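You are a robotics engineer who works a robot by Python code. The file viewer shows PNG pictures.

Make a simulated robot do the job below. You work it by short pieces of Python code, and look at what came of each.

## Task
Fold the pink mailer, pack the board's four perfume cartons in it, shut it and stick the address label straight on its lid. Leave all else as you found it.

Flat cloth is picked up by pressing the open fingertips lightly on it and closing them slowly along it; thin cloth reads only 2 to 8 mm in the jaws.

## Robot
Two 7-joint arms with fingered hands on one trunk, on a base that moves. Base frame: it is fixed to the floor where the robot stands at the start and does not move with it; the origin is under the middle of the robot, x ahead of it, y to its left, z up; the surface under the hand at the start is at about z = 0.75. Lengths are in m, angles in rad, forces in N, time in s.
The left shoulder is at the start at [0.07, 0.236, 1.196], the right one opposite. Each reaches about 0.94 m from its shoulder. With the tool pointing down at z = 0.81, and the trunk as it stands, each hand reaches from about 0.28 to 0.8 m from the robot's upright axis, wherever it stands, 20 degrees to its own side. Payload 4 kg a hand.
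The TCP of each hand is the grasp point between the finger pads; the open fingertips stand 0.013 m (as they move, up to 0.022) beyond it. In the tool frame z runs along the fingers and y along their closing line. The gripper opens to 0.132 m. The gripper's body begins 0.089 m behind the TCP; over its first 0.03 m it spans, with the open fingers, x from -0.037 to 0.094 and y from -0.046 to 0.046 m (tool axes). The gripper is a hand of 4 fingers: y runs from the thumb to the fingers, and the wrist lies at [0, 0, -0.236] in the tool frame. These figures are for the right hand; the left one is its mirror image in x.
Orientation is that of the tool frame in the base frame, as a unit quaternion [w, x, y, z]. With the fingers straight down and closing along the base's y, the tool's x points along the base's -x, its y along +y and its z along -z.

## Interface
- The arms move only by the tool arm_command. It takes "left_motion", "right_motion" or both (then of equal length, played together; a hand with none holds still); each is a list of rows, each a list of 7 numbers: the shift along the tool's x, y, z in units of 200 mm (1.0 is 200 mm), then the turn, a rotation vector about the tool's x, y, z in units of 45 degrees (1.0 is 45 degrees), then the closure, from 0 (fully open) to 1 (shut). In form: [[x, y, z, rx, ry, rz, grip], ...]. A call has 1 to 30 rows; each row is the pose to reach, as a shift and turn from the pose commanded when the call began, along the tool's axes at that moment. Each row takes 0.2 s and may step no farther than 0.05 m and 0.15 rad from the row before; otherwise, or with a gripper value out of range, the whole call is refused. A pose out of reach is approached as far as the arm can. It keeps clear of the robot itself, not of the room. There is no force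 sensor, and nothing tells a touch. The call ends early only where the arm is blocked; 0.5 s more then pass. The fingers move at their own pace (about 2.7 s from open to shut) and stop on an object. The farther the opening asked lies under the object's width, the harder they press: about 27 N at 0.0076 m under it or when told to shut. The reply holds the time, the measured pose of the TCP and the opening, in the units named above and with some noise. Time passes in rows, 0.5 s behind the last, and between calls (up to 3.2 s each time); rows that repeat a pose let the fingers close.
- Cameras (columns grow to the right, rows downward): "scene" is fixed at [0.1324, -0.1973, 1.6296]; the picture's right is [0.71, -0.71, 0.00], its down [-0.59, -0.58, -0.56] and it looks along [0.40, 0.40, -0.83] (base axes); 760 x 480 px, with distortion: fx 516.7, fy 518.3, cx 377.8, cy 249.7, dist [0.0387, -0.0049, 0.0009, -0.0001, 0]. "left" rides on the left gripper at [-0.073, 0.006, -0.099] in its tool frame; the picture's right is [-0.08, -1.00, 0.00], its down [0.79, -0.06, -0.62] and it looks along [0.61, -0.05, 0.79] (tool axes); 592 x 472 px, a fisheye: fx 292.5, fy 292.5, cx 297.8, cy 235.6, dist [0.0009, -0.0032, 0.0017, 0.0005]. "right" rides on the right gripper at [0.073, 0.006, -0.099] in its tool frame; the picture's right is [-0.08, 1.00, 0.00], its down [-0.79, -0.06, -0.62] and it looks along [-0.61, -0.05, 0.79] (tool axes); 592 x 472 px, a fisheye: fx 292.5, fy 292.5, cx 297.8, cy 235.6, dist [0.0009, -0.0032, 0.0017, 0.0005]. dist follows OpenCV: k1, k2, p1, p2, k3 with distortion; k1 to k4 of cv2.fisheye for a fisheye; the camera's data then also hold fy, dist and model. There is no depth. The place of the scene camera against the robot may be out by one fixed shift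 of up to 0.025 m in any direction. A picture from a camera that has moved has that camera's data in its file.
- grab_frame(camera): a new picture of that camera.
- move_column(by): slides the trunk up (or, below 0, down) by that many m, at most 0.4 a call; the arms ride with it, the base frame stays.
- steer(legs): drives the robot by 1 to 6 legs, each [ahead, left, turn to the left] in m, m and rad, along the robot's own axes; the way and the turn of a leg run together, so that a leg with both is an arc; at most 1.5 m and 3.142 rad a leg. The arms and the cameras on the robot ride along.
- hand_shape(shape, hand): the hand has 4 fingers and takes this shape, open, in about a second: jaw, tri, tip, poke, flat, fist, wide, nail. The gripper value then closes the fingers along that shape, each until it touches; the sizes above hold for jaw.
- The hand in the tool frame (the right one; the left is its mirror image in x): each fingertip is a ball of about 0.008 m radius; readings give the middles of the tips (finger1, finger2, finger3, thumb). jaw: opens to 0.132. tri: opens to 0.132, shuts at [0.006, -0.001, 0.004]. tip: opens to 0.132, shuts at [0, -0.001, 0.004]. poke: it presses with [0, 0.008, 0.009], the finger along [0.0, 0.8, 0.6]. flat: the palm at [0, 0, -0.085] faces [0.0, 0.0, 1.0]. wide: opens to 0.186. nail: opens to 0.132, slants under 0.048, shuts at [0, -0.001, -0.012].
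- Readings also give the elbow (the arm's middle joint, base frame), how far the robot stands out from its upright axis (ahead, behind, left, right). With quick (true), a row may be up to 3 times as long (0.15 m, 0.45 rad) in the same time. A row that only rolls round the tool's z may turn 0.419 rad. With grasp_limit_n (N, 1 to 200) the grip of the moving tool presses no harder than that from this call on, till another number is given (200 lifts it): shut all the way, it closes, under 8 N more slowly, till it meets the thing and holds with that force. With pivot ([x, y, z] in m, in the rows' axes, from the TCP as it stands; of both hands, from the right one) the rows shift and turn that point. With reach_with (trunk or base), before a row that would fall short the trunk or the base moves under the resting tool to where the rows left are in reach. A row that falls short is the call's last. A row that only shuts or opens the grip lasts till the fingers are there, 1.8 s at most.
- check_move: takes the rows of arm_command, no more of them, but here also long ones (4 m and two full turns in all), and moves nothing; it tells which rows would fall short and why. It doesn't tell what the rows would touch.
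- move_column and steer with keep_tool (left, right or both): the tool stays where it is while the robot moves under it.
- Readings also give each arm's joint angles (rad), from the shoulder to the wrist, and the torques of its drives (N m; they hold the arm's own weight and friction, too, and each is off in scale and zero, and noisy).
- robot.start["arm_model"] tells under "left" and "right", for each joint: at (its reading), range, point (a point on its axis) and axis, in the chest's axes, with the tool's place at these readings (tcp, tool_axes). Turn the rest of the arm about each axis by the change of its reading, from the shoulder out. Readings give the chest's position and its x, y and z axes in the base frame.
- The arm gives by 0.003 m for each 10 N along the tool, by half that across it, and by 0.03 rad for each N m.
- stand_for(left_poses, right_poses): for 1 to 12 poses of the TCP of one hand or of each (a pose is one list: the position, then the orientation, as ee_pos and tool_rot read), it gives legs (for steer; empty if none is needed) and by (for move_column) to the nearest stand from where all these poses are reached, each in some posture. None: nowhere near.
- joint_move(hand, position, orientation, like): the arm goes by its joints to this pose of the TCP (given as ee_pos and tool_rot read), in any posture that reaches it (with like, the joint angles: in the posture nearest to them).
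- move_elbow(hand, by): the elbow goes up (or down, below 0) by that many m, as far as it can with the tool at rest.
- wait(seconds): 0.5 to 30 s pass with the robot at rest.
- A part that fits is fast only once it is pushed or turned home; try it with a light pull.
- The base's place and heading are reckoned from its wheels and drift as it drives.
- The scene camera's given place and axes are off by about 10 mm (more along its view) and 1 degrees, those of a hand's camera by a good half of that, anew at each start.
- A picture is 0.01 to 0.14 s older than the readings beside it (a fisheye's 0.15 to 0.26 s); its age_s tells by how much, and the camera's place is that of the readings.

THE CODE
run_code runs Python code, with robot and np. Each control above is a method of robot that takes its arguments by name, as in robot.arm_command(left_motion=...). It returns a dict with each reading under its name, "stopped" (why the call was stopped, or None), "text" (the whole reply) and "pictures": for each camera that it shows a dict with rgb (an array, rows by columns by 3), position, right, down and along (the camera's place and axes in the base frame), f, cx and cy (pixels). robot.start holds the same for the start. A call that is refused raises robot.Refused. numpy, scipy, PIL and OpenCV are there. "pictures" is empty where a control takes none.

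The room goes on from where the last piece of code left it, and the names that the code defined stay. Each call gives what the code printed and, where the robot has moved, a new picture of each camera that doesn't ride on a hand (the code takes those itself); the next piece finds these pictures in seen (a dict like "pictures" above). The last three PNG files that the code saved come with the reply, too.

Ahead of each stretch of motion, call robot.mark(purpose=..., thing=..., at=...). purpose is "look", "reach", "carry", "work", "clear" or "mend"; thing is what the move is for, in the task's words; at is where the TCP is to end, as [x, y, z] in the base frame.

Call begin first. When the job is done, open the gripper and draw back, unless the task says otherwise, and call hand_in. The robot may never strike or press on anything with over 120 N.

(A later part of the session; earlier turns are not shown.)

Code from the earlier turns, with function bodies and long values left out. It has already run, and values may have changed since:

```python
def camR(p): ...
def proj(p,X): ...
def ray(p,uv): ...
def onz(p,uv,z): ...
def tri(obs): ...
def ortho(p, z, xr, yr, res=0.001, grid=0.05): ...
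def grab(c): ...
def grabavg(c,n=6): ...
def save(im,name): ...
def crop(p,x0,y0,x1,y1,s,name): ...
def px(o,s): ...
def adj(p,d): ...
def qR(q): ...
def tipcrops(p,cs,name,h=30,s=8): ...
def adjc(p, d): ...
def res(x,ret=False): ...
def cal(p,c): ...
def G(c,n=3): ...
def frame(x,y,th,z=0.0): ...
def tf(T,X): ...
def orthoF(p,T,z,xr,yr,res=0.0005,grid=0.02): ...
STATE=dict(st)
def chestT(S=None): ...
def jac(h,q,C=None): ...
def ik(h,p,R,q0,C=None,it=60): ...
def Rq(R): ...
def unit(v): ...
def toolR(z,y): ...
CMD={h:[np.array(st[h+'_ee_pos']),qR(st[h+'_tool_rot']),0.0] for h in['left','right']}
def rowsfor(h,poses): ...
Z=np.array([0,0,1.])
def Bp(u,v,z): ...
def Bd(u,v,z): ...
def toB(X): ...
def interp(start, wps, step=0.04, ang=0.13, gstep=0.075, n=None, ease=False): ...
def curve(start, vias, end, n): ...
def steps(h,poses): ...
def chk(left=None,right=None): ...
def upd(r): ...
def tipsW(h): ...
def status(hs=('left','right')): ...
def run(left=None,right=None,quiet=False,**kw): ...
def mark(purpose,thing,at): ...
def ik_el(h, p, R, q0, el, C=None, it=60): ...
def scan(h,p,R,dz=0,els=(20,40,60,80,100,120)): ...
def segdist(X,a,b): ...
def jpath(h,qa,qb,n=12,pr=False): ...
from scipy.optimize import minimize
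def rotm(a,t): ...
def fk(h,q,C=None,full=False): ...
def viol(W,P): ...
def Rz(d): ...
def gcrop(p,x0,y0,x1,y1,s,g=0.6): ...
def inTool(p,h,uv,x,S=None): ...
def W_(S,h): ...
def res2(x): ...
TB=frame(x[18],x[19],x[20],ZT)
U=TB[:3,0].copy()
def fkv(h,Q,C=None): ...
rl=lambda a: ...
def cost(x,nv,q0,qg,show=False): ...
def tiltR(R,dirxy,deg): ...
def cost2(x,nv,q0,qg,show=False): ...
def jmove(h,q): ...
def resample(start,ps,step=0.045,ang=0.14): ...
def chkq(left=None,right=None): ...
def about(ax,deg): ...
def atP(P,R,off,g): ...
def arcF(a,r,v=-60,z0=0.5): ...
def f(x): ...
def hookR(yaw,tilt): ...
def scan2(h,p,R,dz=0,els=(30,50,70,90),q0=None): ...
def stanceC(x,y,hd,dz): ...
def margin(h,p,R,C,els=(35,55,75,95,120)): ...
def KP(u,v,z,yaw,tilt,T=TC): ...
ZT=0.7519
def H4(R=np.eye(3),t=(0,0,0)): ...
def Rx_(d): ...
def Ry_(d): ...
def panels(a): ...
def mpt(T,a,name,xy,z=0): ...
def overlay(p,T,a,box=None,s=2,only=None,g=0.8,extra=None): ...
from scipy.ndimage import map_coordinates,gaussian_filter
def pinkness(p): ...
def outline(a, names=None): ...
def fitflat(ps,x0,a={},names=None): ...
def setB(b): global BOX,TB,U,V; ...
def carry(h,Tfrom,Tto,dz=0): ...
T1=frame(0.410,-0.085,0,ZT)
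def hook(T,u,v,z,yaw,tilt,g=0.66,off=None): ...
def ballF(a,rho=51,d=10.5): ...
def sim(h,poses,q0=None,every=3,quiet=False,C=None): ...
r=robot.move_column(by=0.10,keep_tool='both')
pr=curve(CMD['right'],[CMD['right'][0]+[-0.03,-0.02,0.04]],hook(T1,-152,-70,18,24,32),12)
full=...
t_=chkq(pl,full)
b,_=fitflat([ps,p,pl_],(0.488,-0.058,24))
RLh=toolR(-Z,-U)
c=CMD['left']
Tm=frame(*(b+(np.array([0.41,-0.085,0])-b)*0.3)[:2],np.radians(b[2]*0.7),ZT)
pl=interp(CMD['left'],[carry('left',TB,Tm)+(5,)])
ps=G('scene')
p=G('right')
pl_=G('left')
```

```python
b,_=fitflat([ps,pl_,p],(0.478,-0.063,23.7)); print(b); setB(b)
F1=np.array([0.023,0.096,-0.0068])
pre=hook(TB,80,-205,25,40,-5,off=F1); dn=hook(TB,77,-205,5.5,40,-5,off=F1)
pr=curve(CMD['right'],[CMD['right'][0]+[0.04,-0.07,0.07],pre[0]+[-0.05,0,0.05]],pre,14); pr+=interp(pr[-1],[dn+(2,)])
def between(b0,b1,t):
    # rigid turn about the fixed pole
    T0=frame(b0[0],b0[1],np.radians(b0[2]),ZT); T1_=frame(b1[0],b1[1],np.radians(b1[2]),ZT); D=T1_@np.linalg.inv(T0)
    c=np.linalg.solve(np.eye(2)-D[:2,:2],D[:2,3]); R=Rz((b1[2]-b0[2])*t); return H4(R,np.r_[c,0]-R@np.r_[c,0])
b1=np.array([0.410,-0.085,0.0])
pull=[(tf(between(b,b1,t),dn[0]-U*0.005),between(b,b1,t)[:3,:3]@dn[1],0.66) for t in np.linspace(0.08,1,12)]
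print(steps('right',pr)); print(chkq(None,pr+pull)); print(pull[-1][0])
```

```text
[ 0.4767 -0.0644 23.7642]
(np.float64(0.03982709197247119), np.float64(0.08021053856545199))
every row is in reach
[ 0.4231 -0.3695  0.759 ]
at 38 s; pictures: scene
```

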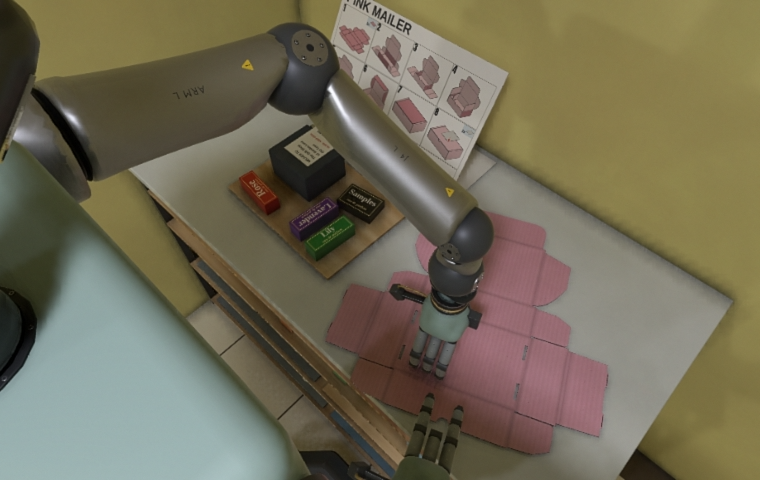

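```python
mark('reach','pink mailer blank',pr[-1][0])
pl=interp(CMD['left'],[(CMD['left'][0]+[0,0,0.002],None,None,3)])
run(pl,pr); print(STATE['right_fingertips'])
p=G('right'); crop(p,0,0,592,472,1.6,'a.png')
```

```text
["left joints allow a turn about the tool's z of: [3.491, -3.142]", "right joints allow a turn about the tool's z of: [2.269, -4.363]"]
t 41.7
left B [ 3.4 42.9 13.4] dev [ 0.6 -0.7  1.4] rot dev [-0.   0.5  0.1] w 0.0944 g 0.28
   tips [[-50.2, 71.8, 9.6], [-52.3, 48.6, 9.0], [-54.1, 26.2, 8.3], [60.3, 37.1, 10.0]]
   q [1.454, -0.002, -2.143, 1.435, -0.984, -0.038, 0.192] tau [16.05, -1.15, 4.28, -0.28, -0.11, 0.02, -0.09]
right B [  17.7 -286.3    6.9] dev [-0.4 -1.9 -0.2] rot dev [ 0.2 -0.2 -0.1] w 0.0426 g 0.66
   tips [[79.0, -204.7, 7.1], [42.1, -267.0, 15.6], [105.8, -243.1, 5.2], [-6.8, -306.4, 21.7]]
   q [1.396, 0.466, -2.101, 0.972, -1.042, 0.15, 1.058] tau [23.98, 0.79, 6.5, -1.92, 0.07, -0.07, 0.0]
[[0.0234, 0.099, -0.0084], [-0.0008, 0.0303, -0.0112], [-0.0233, 0.0952, -0.0062], [0.0003, -0.0328, -0.0121]]
at 42 s; pictures: scene, a.png
```

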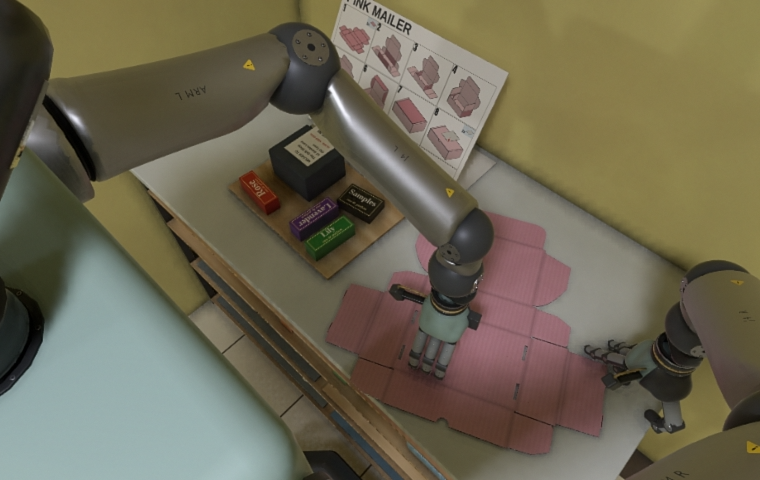

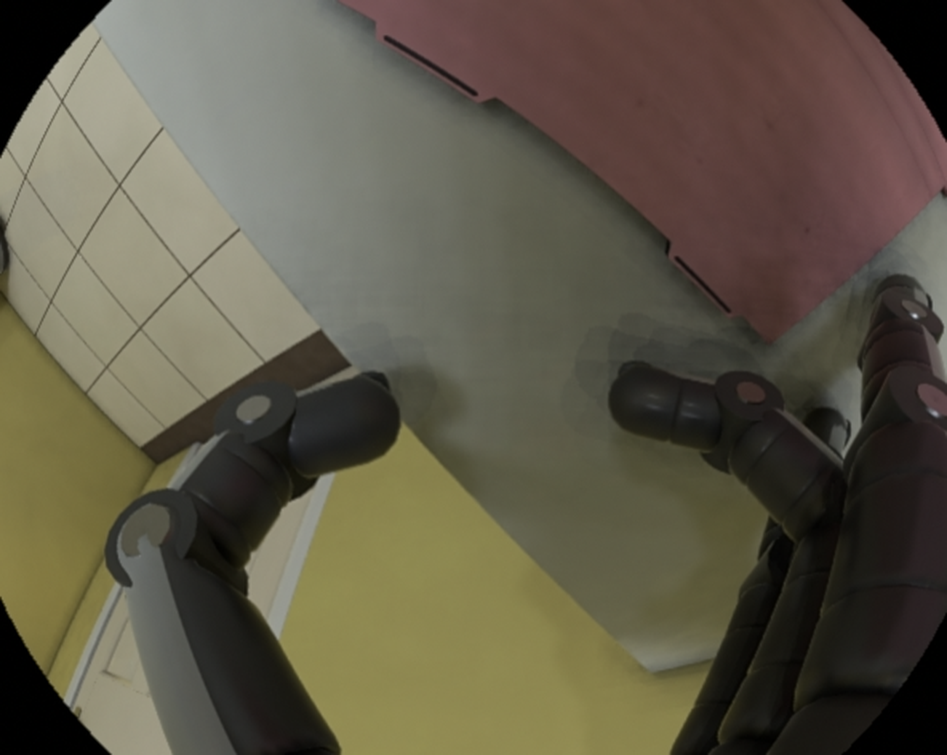

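```python
cr=(CMD['right'][0]-U*0.007-Z*0.0015,CMD['right'][1],0.66); cl=tuple(CMD['left'])
ts=np.linspace(0,1,15); ts=0.6*ts+0.4*(3*ts**2-2*ts**3)
pr=[(tf(between(b,b1,t),cr[0]),between(b,b1,t)[:3,:3]@cr[1],0.66) for t in ts]
pl=[(tf(between(b,b1,t),cl[0]),between(b,b1,t)[:3,:3]@cl[1],cl[2]) for t in ts]
mark('carry','pink mailer blank',pr[-1][0])
run(pl,pr)
ps=G('scene'); p=G('right'); pl_=G('left')
for q in (ps,p,pl_): print(fitflat([q],(0.412,-0.085,1)))
crop(p,0,0,592,472,1.3,'a.png')
```

```text
["left joints allow a turn about the tool's z of: [3.142, -3.316]", "right joints allow a turn about the tool's z of: [1.396, -4.712]"]
t 45.2
left B [-49.9  45.8  14.6] dev [-0.7 -1.   2.6] rot dev [-0.1  0.4  0. ] w 0.0947 g 0.28
   tips [[-84.5, 92.9, 9.7], [-98.5, 73.5, 10.0], [-111.6, 54.8, 10.2], [-0.3, 17.7, 10.1]]
   q [1.496, -0.072, -2.215, 1.566, -0.929, -0.068, -0.045] tau [14.71, -1.62, 3.88, 0.82, -0.39, 0.07, -0.01]
right B [-174.6 -257.     5.3] dev [-0.7 -0.2 -0.3] rot dev [-0.1 -0.2  0.1] w 0.0426 g 0.66
   tips [[-82.8, -206.6, 7.1], [-144.5, -249.0, 13.9], [-70.7, -250.4, 7.9], [-205.1, -265.5, 20.1]]
   q [1.37, 0.993, -2.051, 1.733, -1.026, -0.209, 1.59] tau [16.14, 3.26, 7.21, 0.3, -0.04, 0.1, -0.02]
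(array([ 0.4221, -0.0803,  9.1723]), np.float64(-5.139681062098248))
(array([ 0.4089, -0.0853,  7.3712]), np.float64(-2.4730336439838982))
(array([ 0.4003, -0.0761, -3.1015]), np.float64(-4.7188203420179535))
at 45 s; pictures: scene, a.png
```

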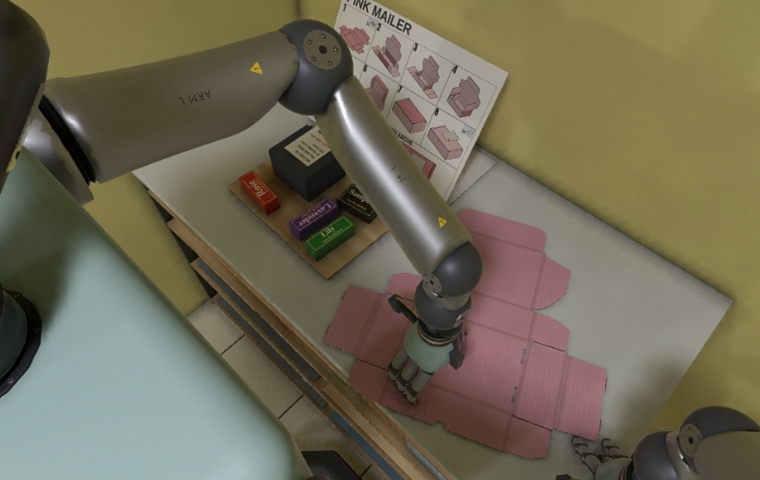

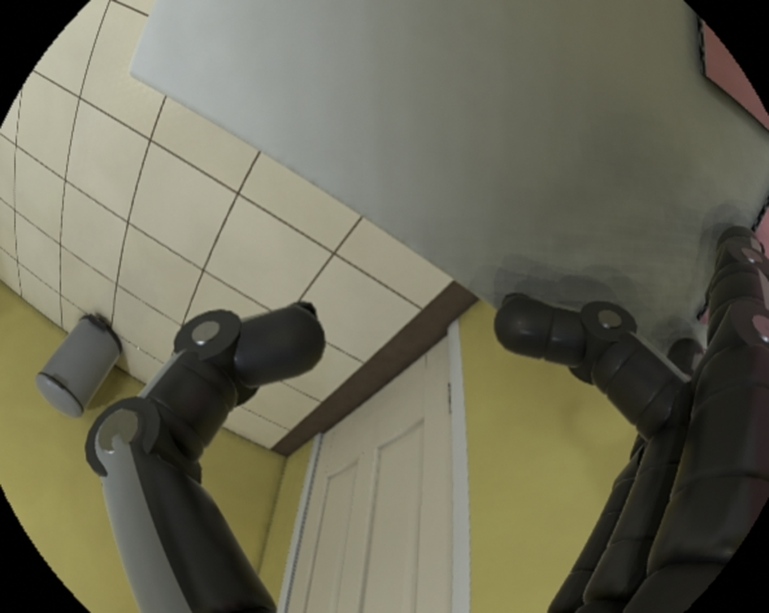

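```python
b,_=fitflat([ps,pl_],(0.470,-0.066,22.5)); print(b,_); setB(b)
FN=np.array([0,0.0297,-0.011])   # middle finger ball at g=0.66
RLh=toolR(-Z,-U); c=CMD['left']
pl=curve(c,[c[0]+[0,0,0.03]],(Bp(28,78,24),RLh,0.85),10); pl+=interp(pl[-1],[(Bp(28,78,13.3),None,None,3)])
pre=hook(TB,76,-224,20,35,0,off=FN); dn=hook(TB,74,-224,7.0,35,0,off=FN); c=CMD['right']
pr=curve(c,[c[0]+[0.01,0,0.04],pre[0]+[-0.02,0,0.02]],pre,10); pr+=interp(pr[-1],[dn+(3,)])
print(steps('left',pl),steps('right',pr),chkq(pl,pr))
mark('mend','pink mailer blank',pr[-1][0]); run(pl,pr)
p=G('right'); crop(p,0,0,592,472,1.3,'a.png')
```

```text
[ 0.4728 -0.0638 22.89  ] -37.382044093344284
(np.float64(0.013593660751170668), np.float64(0.061126382013966314)) (np.float64(0.036494111342193485), np.float64(0.03863378679697658)) every row is in reach
["left joints allow a turn about the tool's z of: [3.491, -2.967]", "right joints allow a turn about the tool's z of: [2.094, -4.538]"]
t 48.3
left B [26.6 78.2 15.1] dev [-1.4  0.2  1.8] rot dev [ 0.1  0.2 -0.2] w 0.0192 g 0.85
   tips [[9.5, 101.4, 10.7], [9.9, 77.5, 9.9], [8.2, 55.4, 10.7], [44.6, 78.0, 11.6]]
   q [1.464, 0.106, -2.152, 1.51, -0.974, -0.072, 0.239] tau [17.11, -1.28, 5.52, 0.16, 0.05, -0.08, 0.04]
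right B [  49.1 -243.4   -2.7] dev [-0.5 -2.4  1.3] rot dev [ 0.2  0.1 -0. ] w 0.0426 g 0.66
   tips [[117.6, -165.8, 8.2], [74.5, -226.7, 8.5], [145.0, -204.3, 8.5], [22.1, -262.0, 9.4]]
   q [1.353, 0.447, -2.03, 1.0, -0.993, 0.117, 1.196] tau [22.62, 1.37, 6.64, -1.81, 0.15, 0.14, -0.07]
at 48 s; pictures: scene, a.png
```

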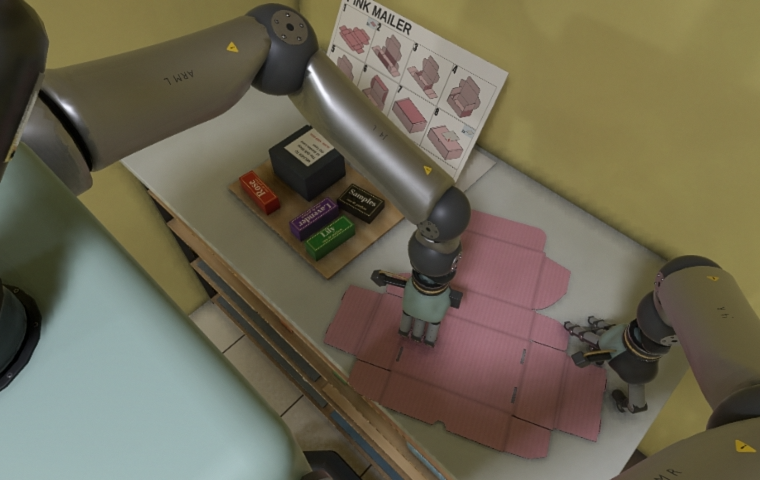

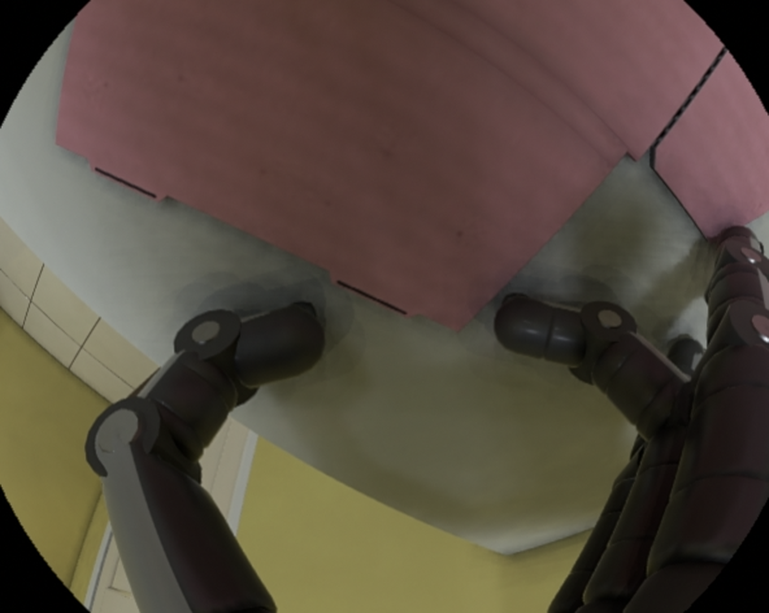

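```python
piv=CMD['left'][0].copy()
def turn(pose,deg): R=Rz(deg); return (piv+R@(pose[0]-piv),R@pose[1],pose[2])
cr=hook(TB,69,-217,6.8,35,0,off=FN); cl=tuple(CMD['left'])
pr=[cr]+[turn(cr,-d) for d in(1,3,6,9)]; pl=[cl]+[turn(cl,-d) for d in(1,3,6,9)]
mark('carry','pink mailer blank',turn(cr,-35)[0]); run(pl,pr)
def turnb(deg): return (*(piv+Rz(deg)@(np.r_[b[:2],0]-piv))[:2],b[2]+deg)
ps=G('scene'); print(turnb(-9),fitflat([ps],turnb(-7)))
p=G('right'); crop(p,0,0,592,472,1.0,'a.png')
```

```text
["left joints allow a turn about the tool's z of: [3.316, -3.142]", "right joints allow a turn about the tool's z of: [1.745, -4.712]"]
t 49.8
left B [27.4 77.  16.4] dev [-0.6 -1.   3.1] rot dev [-0.1 -0.2  0.2] w 0.0215 g 0.85
   tips [[13.0, 102.9, 11.1], [9.8, 79.4, 11.1], [5.8, 57.2, 12.0], [48.9, 73.5, 13.1]]
   q [1.48, 0.096, -2.18, 1.517, -0.946, -0.066, 0.105] tau [18.19, -0.18, 5.23, -0.27, 0.01, -0.25, 0.01]
right B [  -5.7 -234.2   -4.1] dev [-1.4 -1.4  0.1] rot dev [ 0.  -0.3 -0.2] w 0.0433 g 0.66
   tips [[75.1, -169.5, 8.6], [23.2, -220.6, 7.3], [95.1, -210.8, 7.7], [-35.4, -248.2, 7.8]]
   q [1.347, 0.621, -1.993, 1.292, -0.984, -0.035, 1.424] tau [21.11, 0.82, 7.23, -0.62, 0.08, 0.11, -0.08]
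(np.float64(0.4597549354038263), np.float64(-0.06347615622931566), np.float64(13.88997343813362)) (array([ 0.4578, -0.0622, 13.4971]), np.float64(-23.139266503115856))
at 50 s; pictures: scene, a.png
```

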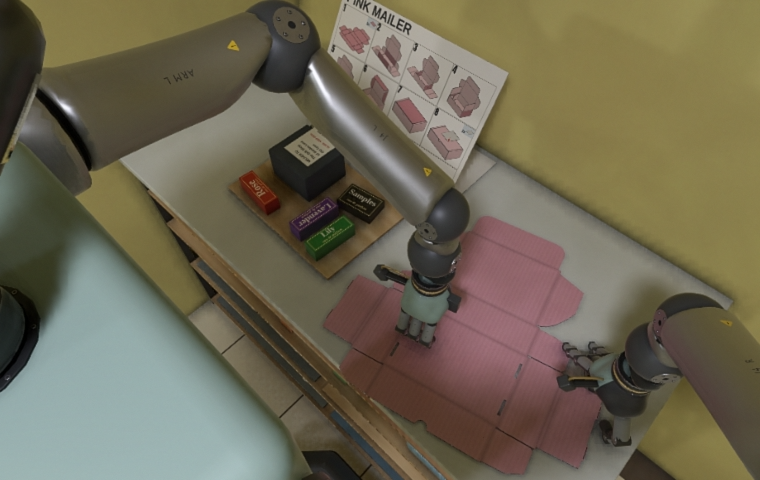

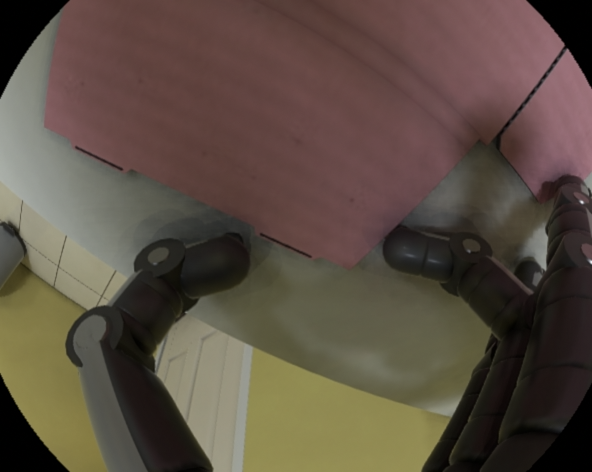

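```python
ds=np.linspace(9,33.5,10)[1:]
pr=[turn(cr,-d) for d in ds]; pl=[turn(cl,-d) for d in ds]
run(pl,pr)
ps=G('scene'); pl_=G('left'); p=G('right'); print(turnb(-33.5))
for q in (ps,p,pl_): print(fitflat([q],turnb(-33.5)))
b2,_=fitflat([ps,pl_,p],turnb(-33.5)); setB(b2); print(b2, Bp(-132.5,-105,0),Bp(-132.5,0,0))
save(overlay(pl_,TB,{},s=1.6),'a.png')
```

```text
["left joints allow a turn about the tool's z of: [2.793, -3.665]", "right joints allow a turn about the tool's z of: [1.047, -5.061]"]
t 52.1
left B [27.6 76.7 15.1] dev [-0.4 -1.3  1.8] rot dev [-0.  -0.3  0.1] w 0.0205 g 0.85
   tips [[25.2, 106.3, 9.9], [12.6, 86.2, 9.8], [-0.3, 67.7, 10.6], [44.0, 64.9, 12.1]]
   q [1.484, 0.098, -2.176, 1.517, -0.951, -0.061, -0.325] tau [17.77, -0.82, 4.7, -0.84, 0.12, -0.28, 0.05]
right B [-132.9 -192.    -3. ] dev [-2.6 -0.6  1.2] rot dev [ 0.1 -0.2  0. ] w 0.0434 g 0.66
   tips [[-32.4, -166.6, 8.8], [-101.0, -191.5, 8.3], [-31.4, -212.2, 8.5], [-165.8, -192.6, 9.0]]
   q [1.281, 0.911, -1.962, 1.798, -0.99, -0.309, 1.974] tau [16.37, 3.69, 7.2, 1.49, -0.22, 0.21, -0.01]
(np.float64(0.42632872661608545), np.float64(-0.052546355255914556), np.float64(-10.61002656186638))
(array([ 0.4224, -0.0484, -9.9123]), np.float64(-20.03170538564281))
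(array([ 0.4181, -0.0501, -8.8463]), np.float64(-9.855316501332647))
(array([  0.4243,  -0.0494, -10.2509]), np.float64(-20.47524426936914))
[ 0.4218 -0.0496 -9.5991] [ 0.2736 -0.131   0.7519] [ 0.2911 -0.0275  0.7519]
at 52 s; pictures: scene, a.png
```

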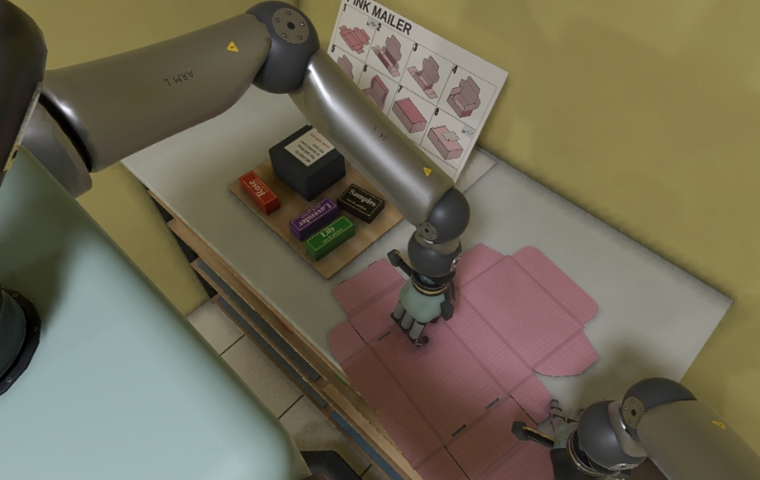

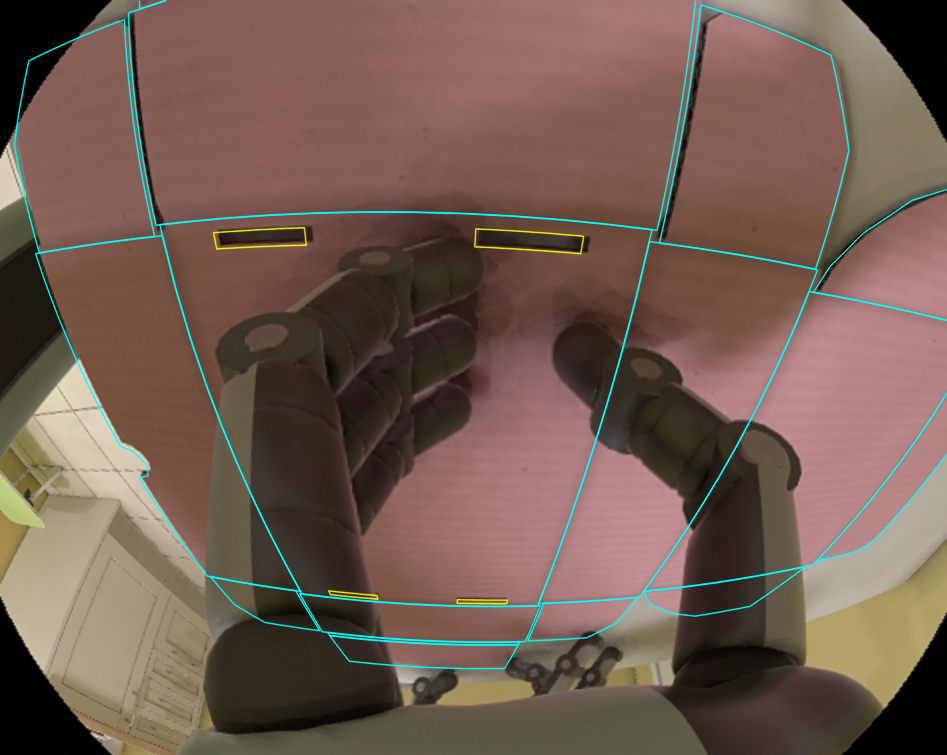

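```python
setB((0.423,-0.0495,-9.9))
c=CMD['right']
for yaw,y2 in((12,8),(20,10),(30,15)):
    pre=hook(TB,-152,-100,22,yaw,32)
    pr=curve(c,[c[0]+[0,0,0.05],pre[0]+[0.0,-0.03,0.03]],pre,12)
    pr+=interp(pr[-1],[hook(TB,-149,-98,-14,yaw,32)+(2,),hook(TB,-120,-88,-14,yaw,32)+(2,)])
    arc=[hook(TB,ballF(a)[0],-88,ballF(a)[1],yaw+(y2-yaw)*a/130,32-a/12) for a in range(0,131,10)]
    print(yaw,steps('right',pr),chkq(None,pr+arc))
```

```text
12 (np.float64(0.031072706239801007), np.float64(0.06745870456654648)) every row is in reach
20 (np.float64(0.03162637580160524), np.float64(0.06075063325173155)) every row is in reach
30 (np.float64(0.03238867384522729), np.float64(0.056076367678231626)) every row is in reach
at 52 s; pictures: scene
```

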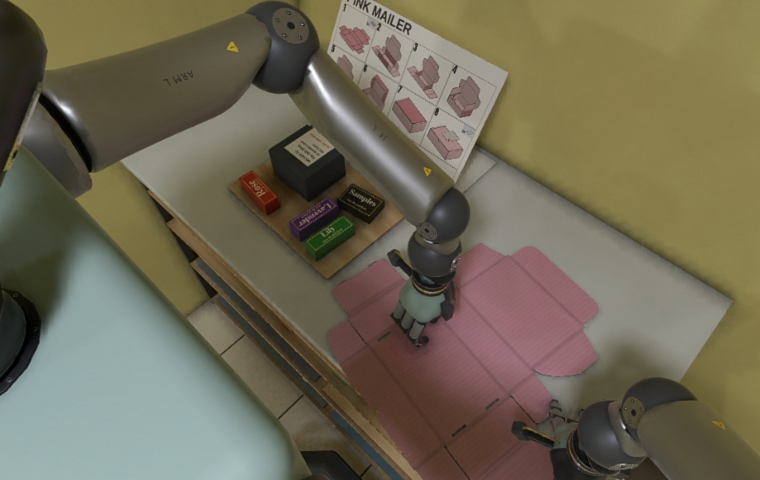

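```python
yaw,y2=15,8
pre=hook(TB,-152,-98,22,yaw,32)
pr=curve(c,[c[0]+[0,0,0.05],pre[0]+[0.0,-0.03,0.03]],pre,12); pr+=interp(pr[-1],[hook(TB,-150,-96,-14,yaw,32)+(3,)])
RLh=toolR(-Z,-U); cl=CMD['left']
pl=curve(cl,[cl[0]+[0,0,0.02]],(Bp(33,42,22),RLh,0.78),7); pl+=interp(pl[-1],[(Bp(33,42,10),None,None,3)])
mark('reach','front wall of the pink mailer',pr[-1][0]); run(pl,pr)
p=G('right'); save(overlay(p,TB,{},s=1.6,extra=[[[0.309,-0.35,ZT],[0.309,0.1,ZT]]]),'a.png')
```

```text
["left joints allow a turn about the tool's z of: [2.967, -3.665]", "right joints allow a turn about the tool's z of: [0.698, -6.283]"]
t 55.7
left B [33.1 41.4 14.4] dev [ 0.1 -0.6  4.4] rot dev [ 0.2  0.  -0.1] w 0.0276 g 0.78
   tips [[11.3, 64.1, 9.3], [11.4, 41.7, 10.4], [11.2, 18.5, 10.0], [57.6, 42.1, 10.9]]
   q [1.459, 0.019, -2.152, 1.454, -0.979, -0.047, -0.29] tau [14.16, -0.58, 2.38, -0.62, 0.28, -0.29, -0.06]
right B [-120.4  -88.7   -8.1] dev [-2.1 -1.2 -0.5] rot dev [0.2 0.3 0.1] w 0.043 g 0.66
   tips [[-49.1, -45.5, 53.0], [-101.2, -83.6, 17.3], [-37.2, -90.2, 54.5], [-153.6, -97.3, -15.1]]
   q [1.059, 0.415, -2.302, 2.164, -0.869, -1.452, 3.03] tau [12.9, 1.61, 5.18, 4.98, 0.1, -0.54, -0.04]
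at 56 s; pictures: scene, a.png
```

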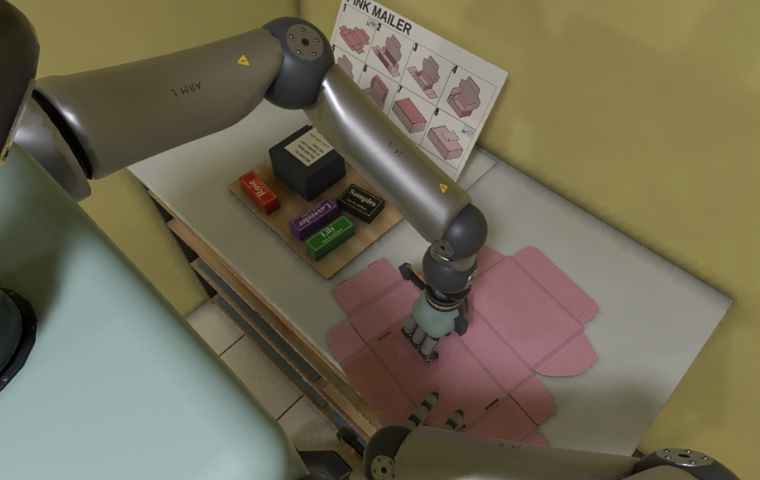

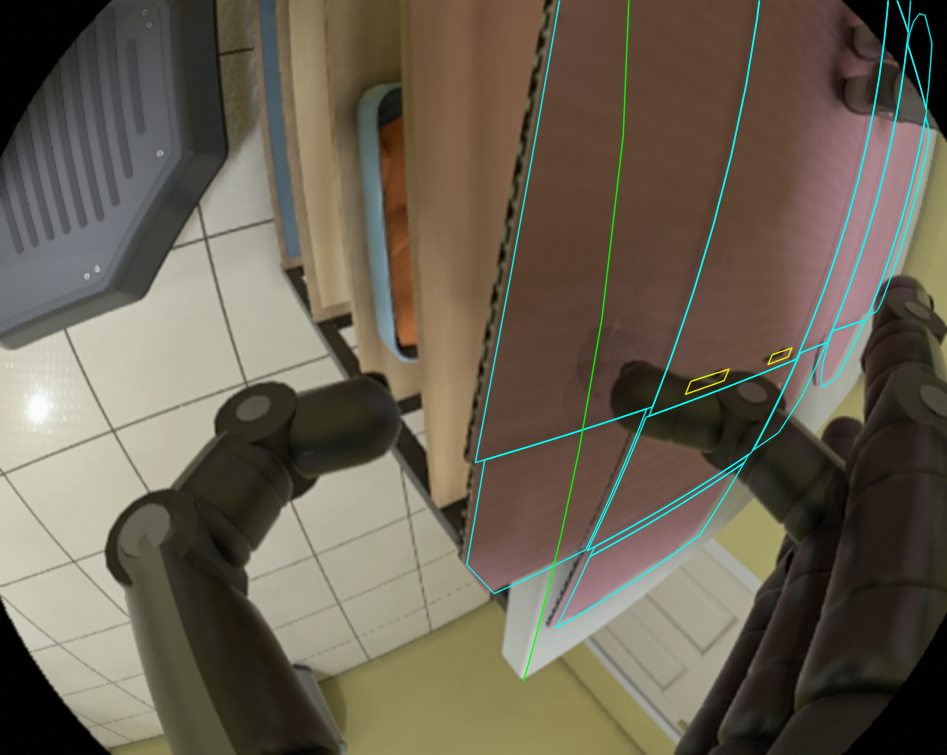

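```python
def arcpose(a,rho=51): return hook(TB,ballF(a,rho)[0],-86,ballF(a,rho)[1],18+(8-18)*a/130,32-a/12)
pr=interp(CMD['right'],[hook(TB,-118,-86,-14,18,32)+(3,)])+[arcpose(a,50) for a in range(0,81,10)]
mark('work','front wall of the pink mailer',arcpose(125)[0]); run(None,pr)
p=G('right'); pl_=G('left')
save(np.hstack([overlay(p,TB,{'F':80},s=1.3),overlay(pl_,TB,{'F':80},s=1.3)]),'a.png')
```

```text
["right joints allow a turn about the tool's z of: [2.793, -5.061]"]
t 58.5
right B [-56.4 -80.4  50.8] dev [-1.  -1.2 -0.8] rot dev [ 0.1 -0.1  0.3] w 0.0429 g 0.66
   tips [[23.1, -39.4, 102.5], [-34.3, -75.6, 73.8], [32.9, -84.5, 104.2], [-88.9, -87.5, 49.3]]
   q [-0.065, 0.522, -0.625, 2.255, -1.121, -1.485, 1.874] tau [9.29, 3.18, 3.9, 8.32, 0.97, -0.46, -0.04]
at 59 s; pictures: scene, a.png
```

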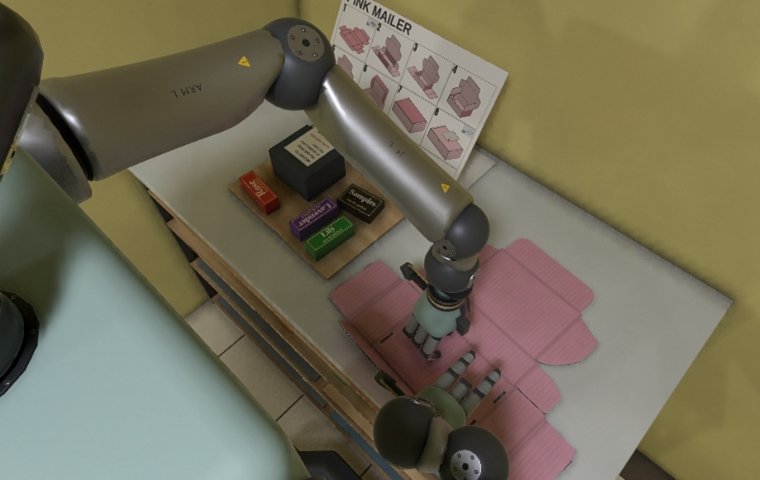

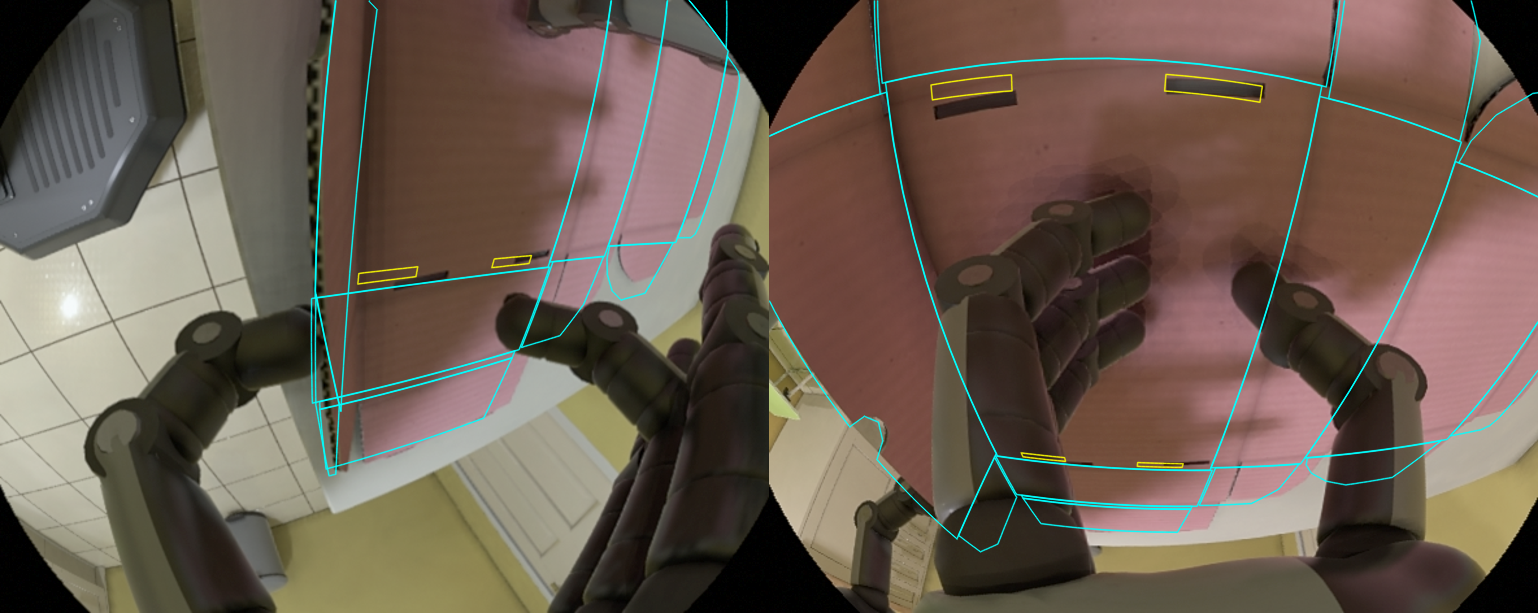

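```python
def slotpts():
    out=[]
    for su in(1,-1):
        for sv in(1,-1):
            for u in np.arange(25,50,3):
                out+=[[(u*su,98*sv,1.7),(u*su,101*sv,1.7)],[(u*su,106*sv,1.7),(u*su,103*sv,1.7)]]
            for k in range(4): out+=[[(21*su,102*sv,1.7),(24.5*su,102*sv,1.7)],[(52*su,102*sv,1.7),(48.5*su,102*sv,1.7)]]
    return np.array(out)/1000
SL=slotpts()
def fitm(ps,x0,a={},free=(),names=None,rng_=(9,4),rot=(6,1.5)):
    PK=[pinkness(p) for p in ps]; cache={}
    def sc(x):
        aa={**a,**{k:x[3+i] for i,k in enumerate(free)}}; key=tuple(x[3:])
        if key not in cache: cache[key]=np.concatenate([outline(aa,names),SL])
        O=cache[key]; T=frame(x[0]/1000,x[1]/1000,np.radians(x[2]/3),ZT); s=0
        for p,K_ in zip(ps,PK):
            ui=proj(p,tf(T,O[:,0])); uo=proj(p,tf(T,O[:,1]))
            s+=np.clip(map_coordinates(K_,ui.T[::-1],order=1)-map_coordinates(K_,uo.T[::-1],order=1),-0.02,0.2).sum()
        return -s
    c=np.array([x0[0]*1000,x0[1]*1000,x0[2]*3]+[a[k] for k in free],float); n=len(c)
    g=np.arange(-rng_[0],rng_[0]+.1,rng_[1]*0.75)
    cand=sorted([(sc(c+d),tuple(c+d)) for d in [np.r_[i,j,3*k,np.zeros(n-3)] for i in g for j in g for k in np.arange(-rot[0],rot[0]+.1,rot[1])]]); c=np.array(cand[0][1])
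    for i in range(3,n):
        c=np.array(min([(sc(c+np.eye(n)[i]*d),tuple(c+np.eye(n)[i]*d)) for d in np.arange(-30,31,2)])[1])
    so=minimize(sc,c,method='Nelder-Mead',options={'initial_simplex':c+np.vstack([np.zeros(n),np.eye(n)*1.5]),'xatol':.1,'fatol':1e-2})
    return np.array([so.x[0]/1000,so.x[1]/1000,so.x[2]/3]),{**a,**{k:round(float(so.x[3+i]),1) for i,k in enumerate(free)}},so.fun
ps=G('scene')
b,a,f=fitm([ps,pl_,p],(0.429,-0.053,-5.5),{'F':66},('F',)); print(b,a,f); setB(b); status()
save(np.hstack([overlay(p,TB,a,s=1.3),overlay(pl_,TB,a,s=1.3)]),'a.png'); print(STATE['right_elbow'])
```

```text
[ 0.4307 -0.0533 -5.1883] {'F': 64.3} -48.6370321682483
left B [30.7 40.4 16.8] dev [ 2.3 -1.8  6.8] rot dev [-0.1  0.1  0.1] w 0.0269 g 0.78
   tips [[11.3, 65.1, 11.6], [10.3, 41.5, 11.6], [8.5, 18.9, 12.1], [55.6, 38.8, 12.7]]
   q [1.463, 0.016, -2.149, 1.449, -0.983, -0.04, -0.291] tau [12.63, -0.58, 0.63, 0.99, -0.88, 0.22, 0.01]
right B [-70.8 -72.4  50.8] dev [-1.1 -1.2 -0.8] rot dev [ 0.1 -0.1  0.3] w 0.0429 g 0.66
   tips [[11.8, -38.1, 102.5], [-48.4, -69.4, 73.8], [17.8, -83.9, 104.2], [-103.8, -76.8, 49.3]]
   q [-0.065, 0.522, -0.625, 2.255, -1.121, -1.485, 1.874] tau [9.29, 3.18, 3.9, 8.32, 0.97, -0.46, -0.04]
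[0.0766, -0.3898, 0.9831]
at 59 s; pictures: a.png
```

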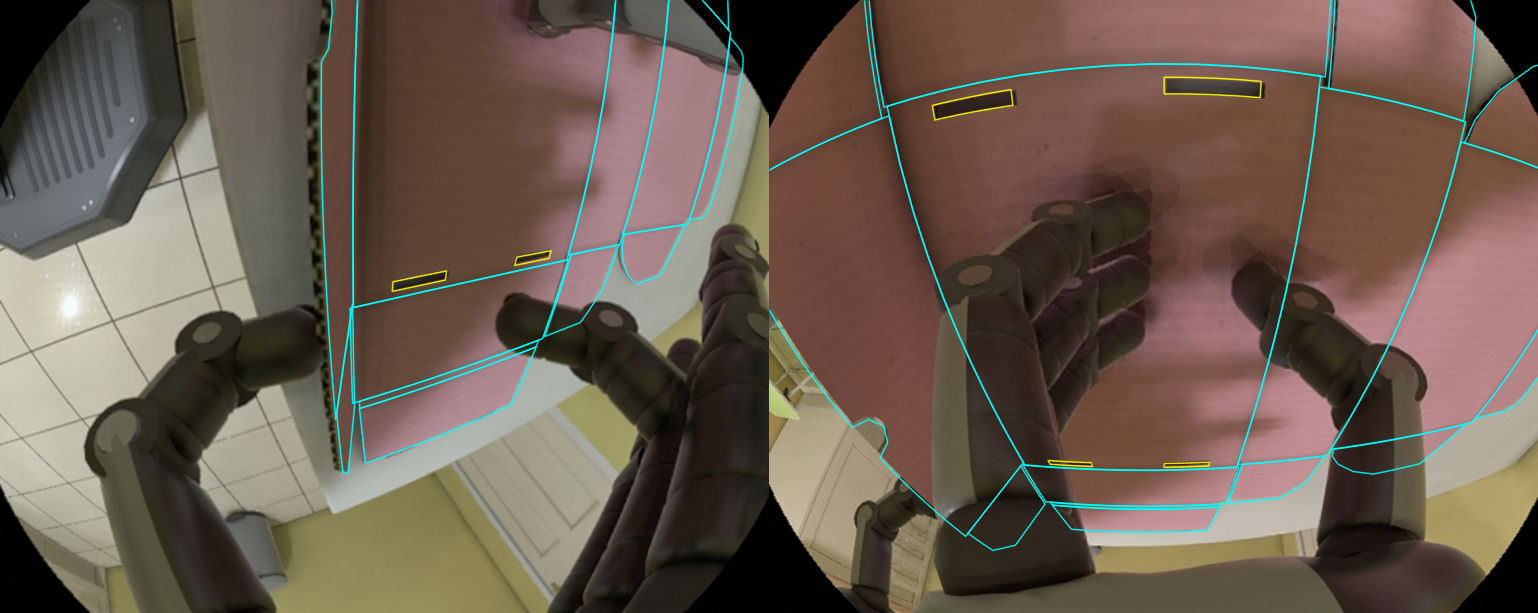

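```python
cl=CMD['left']; pl=interp(cl,[(cl[0]-Z*0.004,None,None,2)])
def arcpose(a,v,rho=50): return hook(TB,ballF(a,rho)[0],v,ballF(a,rho)[1],5,27)
pr=[tuple(CMD['right']),arcpose(66,-70,53),arcpose(70,-62)]+[arcpose(a,-62) for a in range(80,131,10)]
print(chkq(pl,pr)); run(pl,pr)
p=G('right'); pl_=G('left'); ps=G('scene')
b,a,f=fitm([ps,pl_,p],BOX,{'F':124},('F',)); print(b,a,f); setB(b)
save(np.hstack([overlay(p,TB,a,s=1.3),overlay(pl_,TB,a,s=1.3)]),'a.png')
```

```text
every row is in reach
["left joints allow a turn about the tool's z of: [2.967, -3.665]", "right joints allow a turn about the tool's z of: [3.142, -5.236]"]
t 60.9
left B [32.1 41.1 15.9] dev [ 3.8 -1.1  9.9] rot dev [-0.1 -0.1  0.1] w 0.0293 g 0.78
   tips [[10.9, 66.5, 10.5], [10.2, 43.0, 10.6], [7.5, 20.7, 11.3], [56.2, 39.3, 14.0]]
   q [1.459, 0.014, -2.149, 1.44, -0.981, -0.038, -0.295] tau [9.67, -0.76, -0.7, 1.67, -0.52, 0.47, 0.01]
right B [-14.6 -60.1  50.9] dev [-2.8 -1.   0.7] rot dev [0.2 0.2 0.1] w 0.0429 g 0.66
   tips [[68.1, -29.5, 104.7], [7.4, -58.1, 74.5], [72.2, -75.5, 106.4], [-48.2, -63.5, 46.6]]
   q [0.049, 0.459, -0.618, 2.128, -1.079, -1.466, 1.826] tau [10.99, 2.92, 4.95, 6.52, 0.83, -0.43, 0.01]
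[ 0.4305 -0.053  -5.2122] {'F': 126.6} -43.862604713190876
at 61 s; pictures: scene, a.png
```

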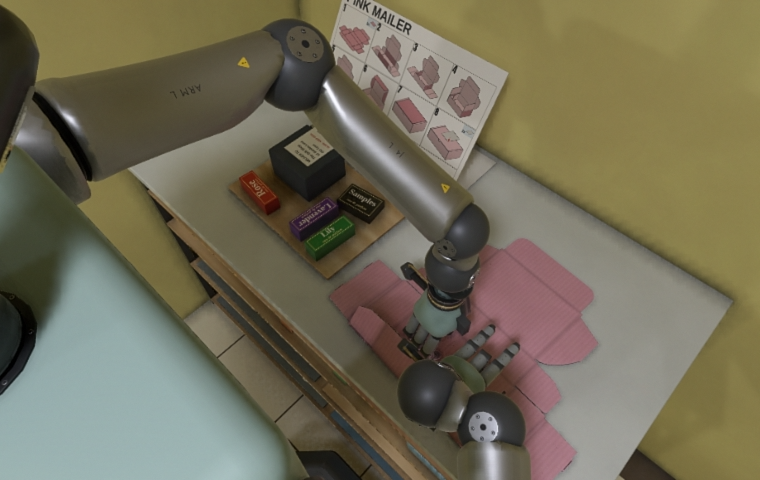

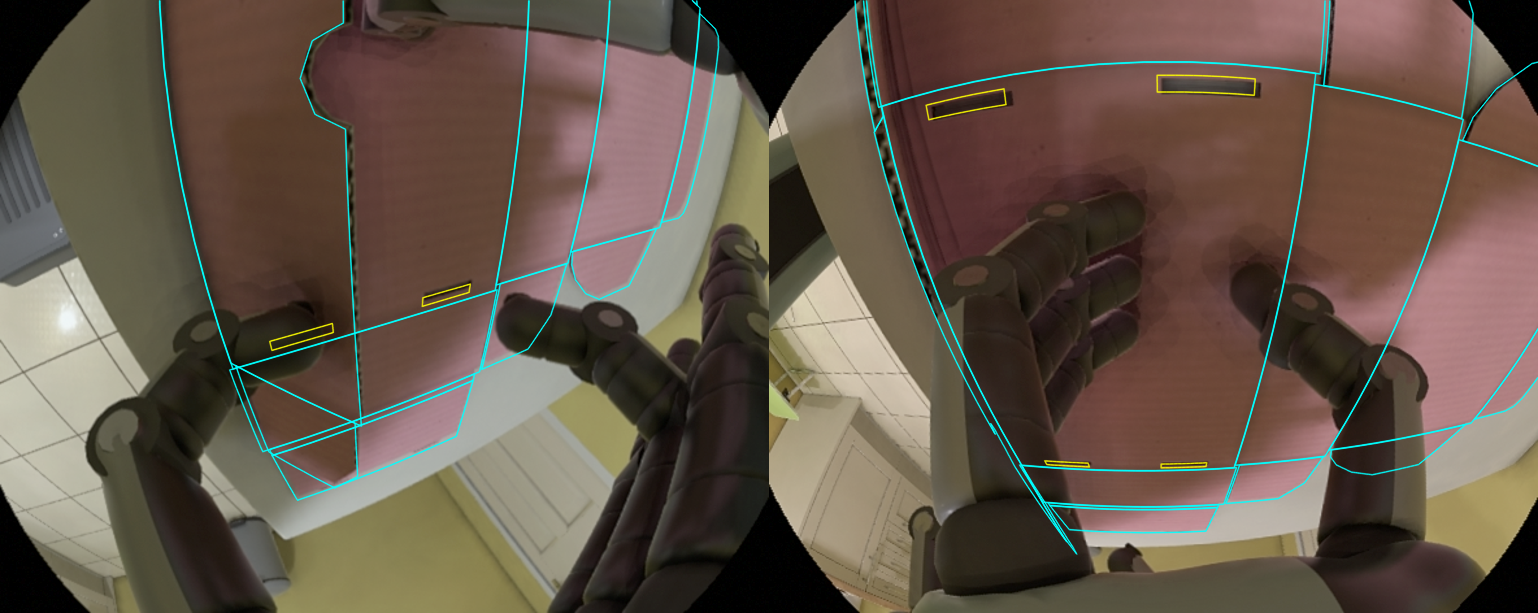

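```python
pr=[arcpose(a,-62) for a in (118,104,90,76,64)]
mark('clear','front wall of the pink mailer',pr[-1][0]); run(None,pr)
p=G('right'); pl_=G('left'); ps=G('scene')
b,a,f=fitm([ps,pl_,p],BOX,{'F':84},('F',),rng_=(3,4),rot=(1.5,1.5)); print(b,a,f)
save(np.hstack([overlay(p,TB,a,s=1.3),overlay(pl_,TB,a,s=1.3)]),'a.png')
```

```text
["right joints allow a turn about the tool's z of: [2.443, -5.236]"]
t 62.4
right B [-68.5 -60.4  45.8] dev [-1.3 -1.3  0.3] rot dev [0.2 0.  0.2] w 0.0473 g 0.66
   tips [[14.0, -29.6, 99.9], [-46.7, -58.4, 69.4], [18.1, -75.6, 101.5], [-102.8, -63.1, 41.4]]
   q [0.101, 0.59, -0.864, 2.218, -1.042, -1.501, 2.042] tau [8.12, 2.45, 3.83, 5.78, 0.47, -0.17, -0.17]
[ 0.4297 -0.0516 -5.3013] {'F': 86.5} -41.95483816031334
at 62 s; pictures: scene, a.png
```

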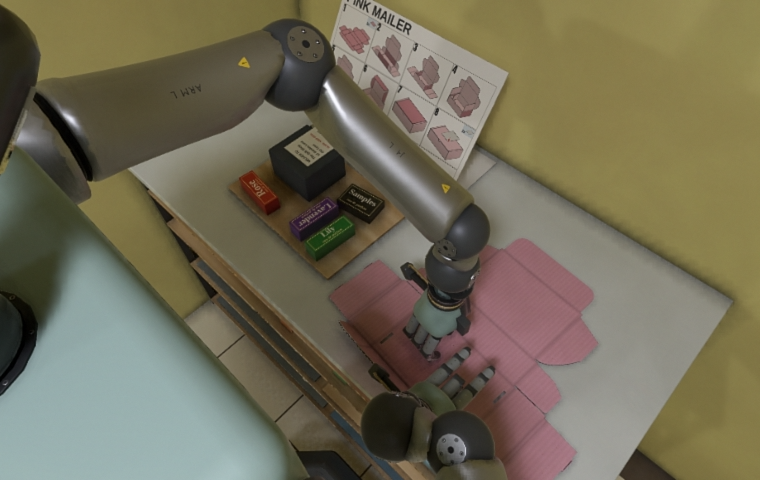

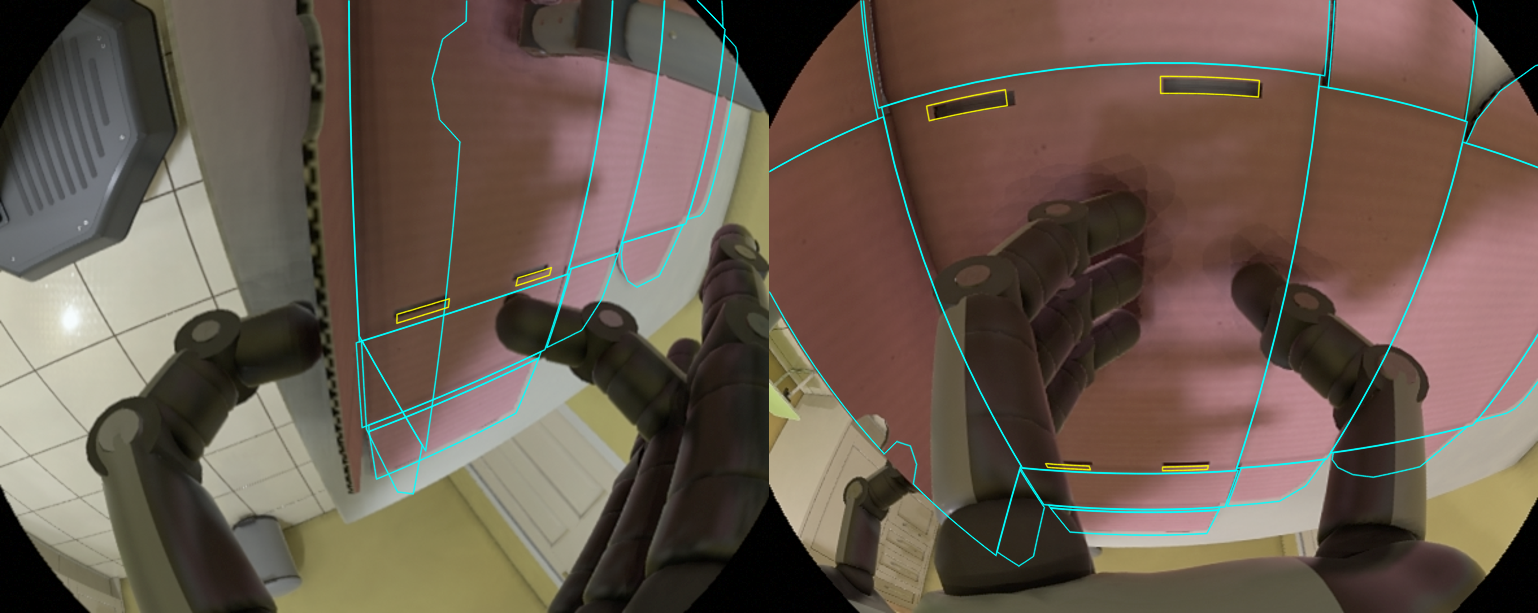

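```python
def angF(p,uv,T=None,a={},name='F',key=None,s=63.5,edge=((None,-105),(None,105)),rng=(0,175)):
    # fold angle at which the panel's free edge passes through pixel uv
    T=TB if T is None else T; best=[]
    for d in np.arange(*rng,0.5):
        P=panels({**a,(key or name):d})[name][0]; ys=np.linspace(edge[0][1],edge[1][1],200)
        X=tf(T,tf(P,np.c_[np.full(200,s),ys,np.zeros(200)])/1000); best.append((np.linalg.norm(proj(p,X)-uv,axis=1).min(),d))
    return min(best)
print(angF(p,np.array([323,230])/1.3))
pr=[arcpose(a,-62) for a in (54,44,34)]
run(None,pr)
p=G('right'); pl_=G('left')
save(np.hstack([overlay(p,TB,{'F':40},s=1.3),overlay(pl_,TB,{'F':40},s=1.3)]),'a.png')
```

```text
(np.float64(1.3350402101798287), np.float64(64.0))
["right joints allow a turn about the tool's z of: [2.618, -5.585]"]
t 63.8
right B [-84.  -59.5  25. ] dev [-0.8 -0.4  0.6] rot dev [0.2 0.  0.2] w 0.0473 g 0.66
   tips [[-1.5, -28.7, 79.1], [-62.1, -57.5, 48.6], [2.7, -74.7, 80.7], [-118.2, -62.2, 20.6]]
   q [0.349, 0.66, -1.208, 2.178, -1.072, -1.456, 2.356] tau [10.56, 3.06, 4.24, 5.95, 0.37, -0.46, 0.04]
at 64 s; pictures: scene, a.png
```

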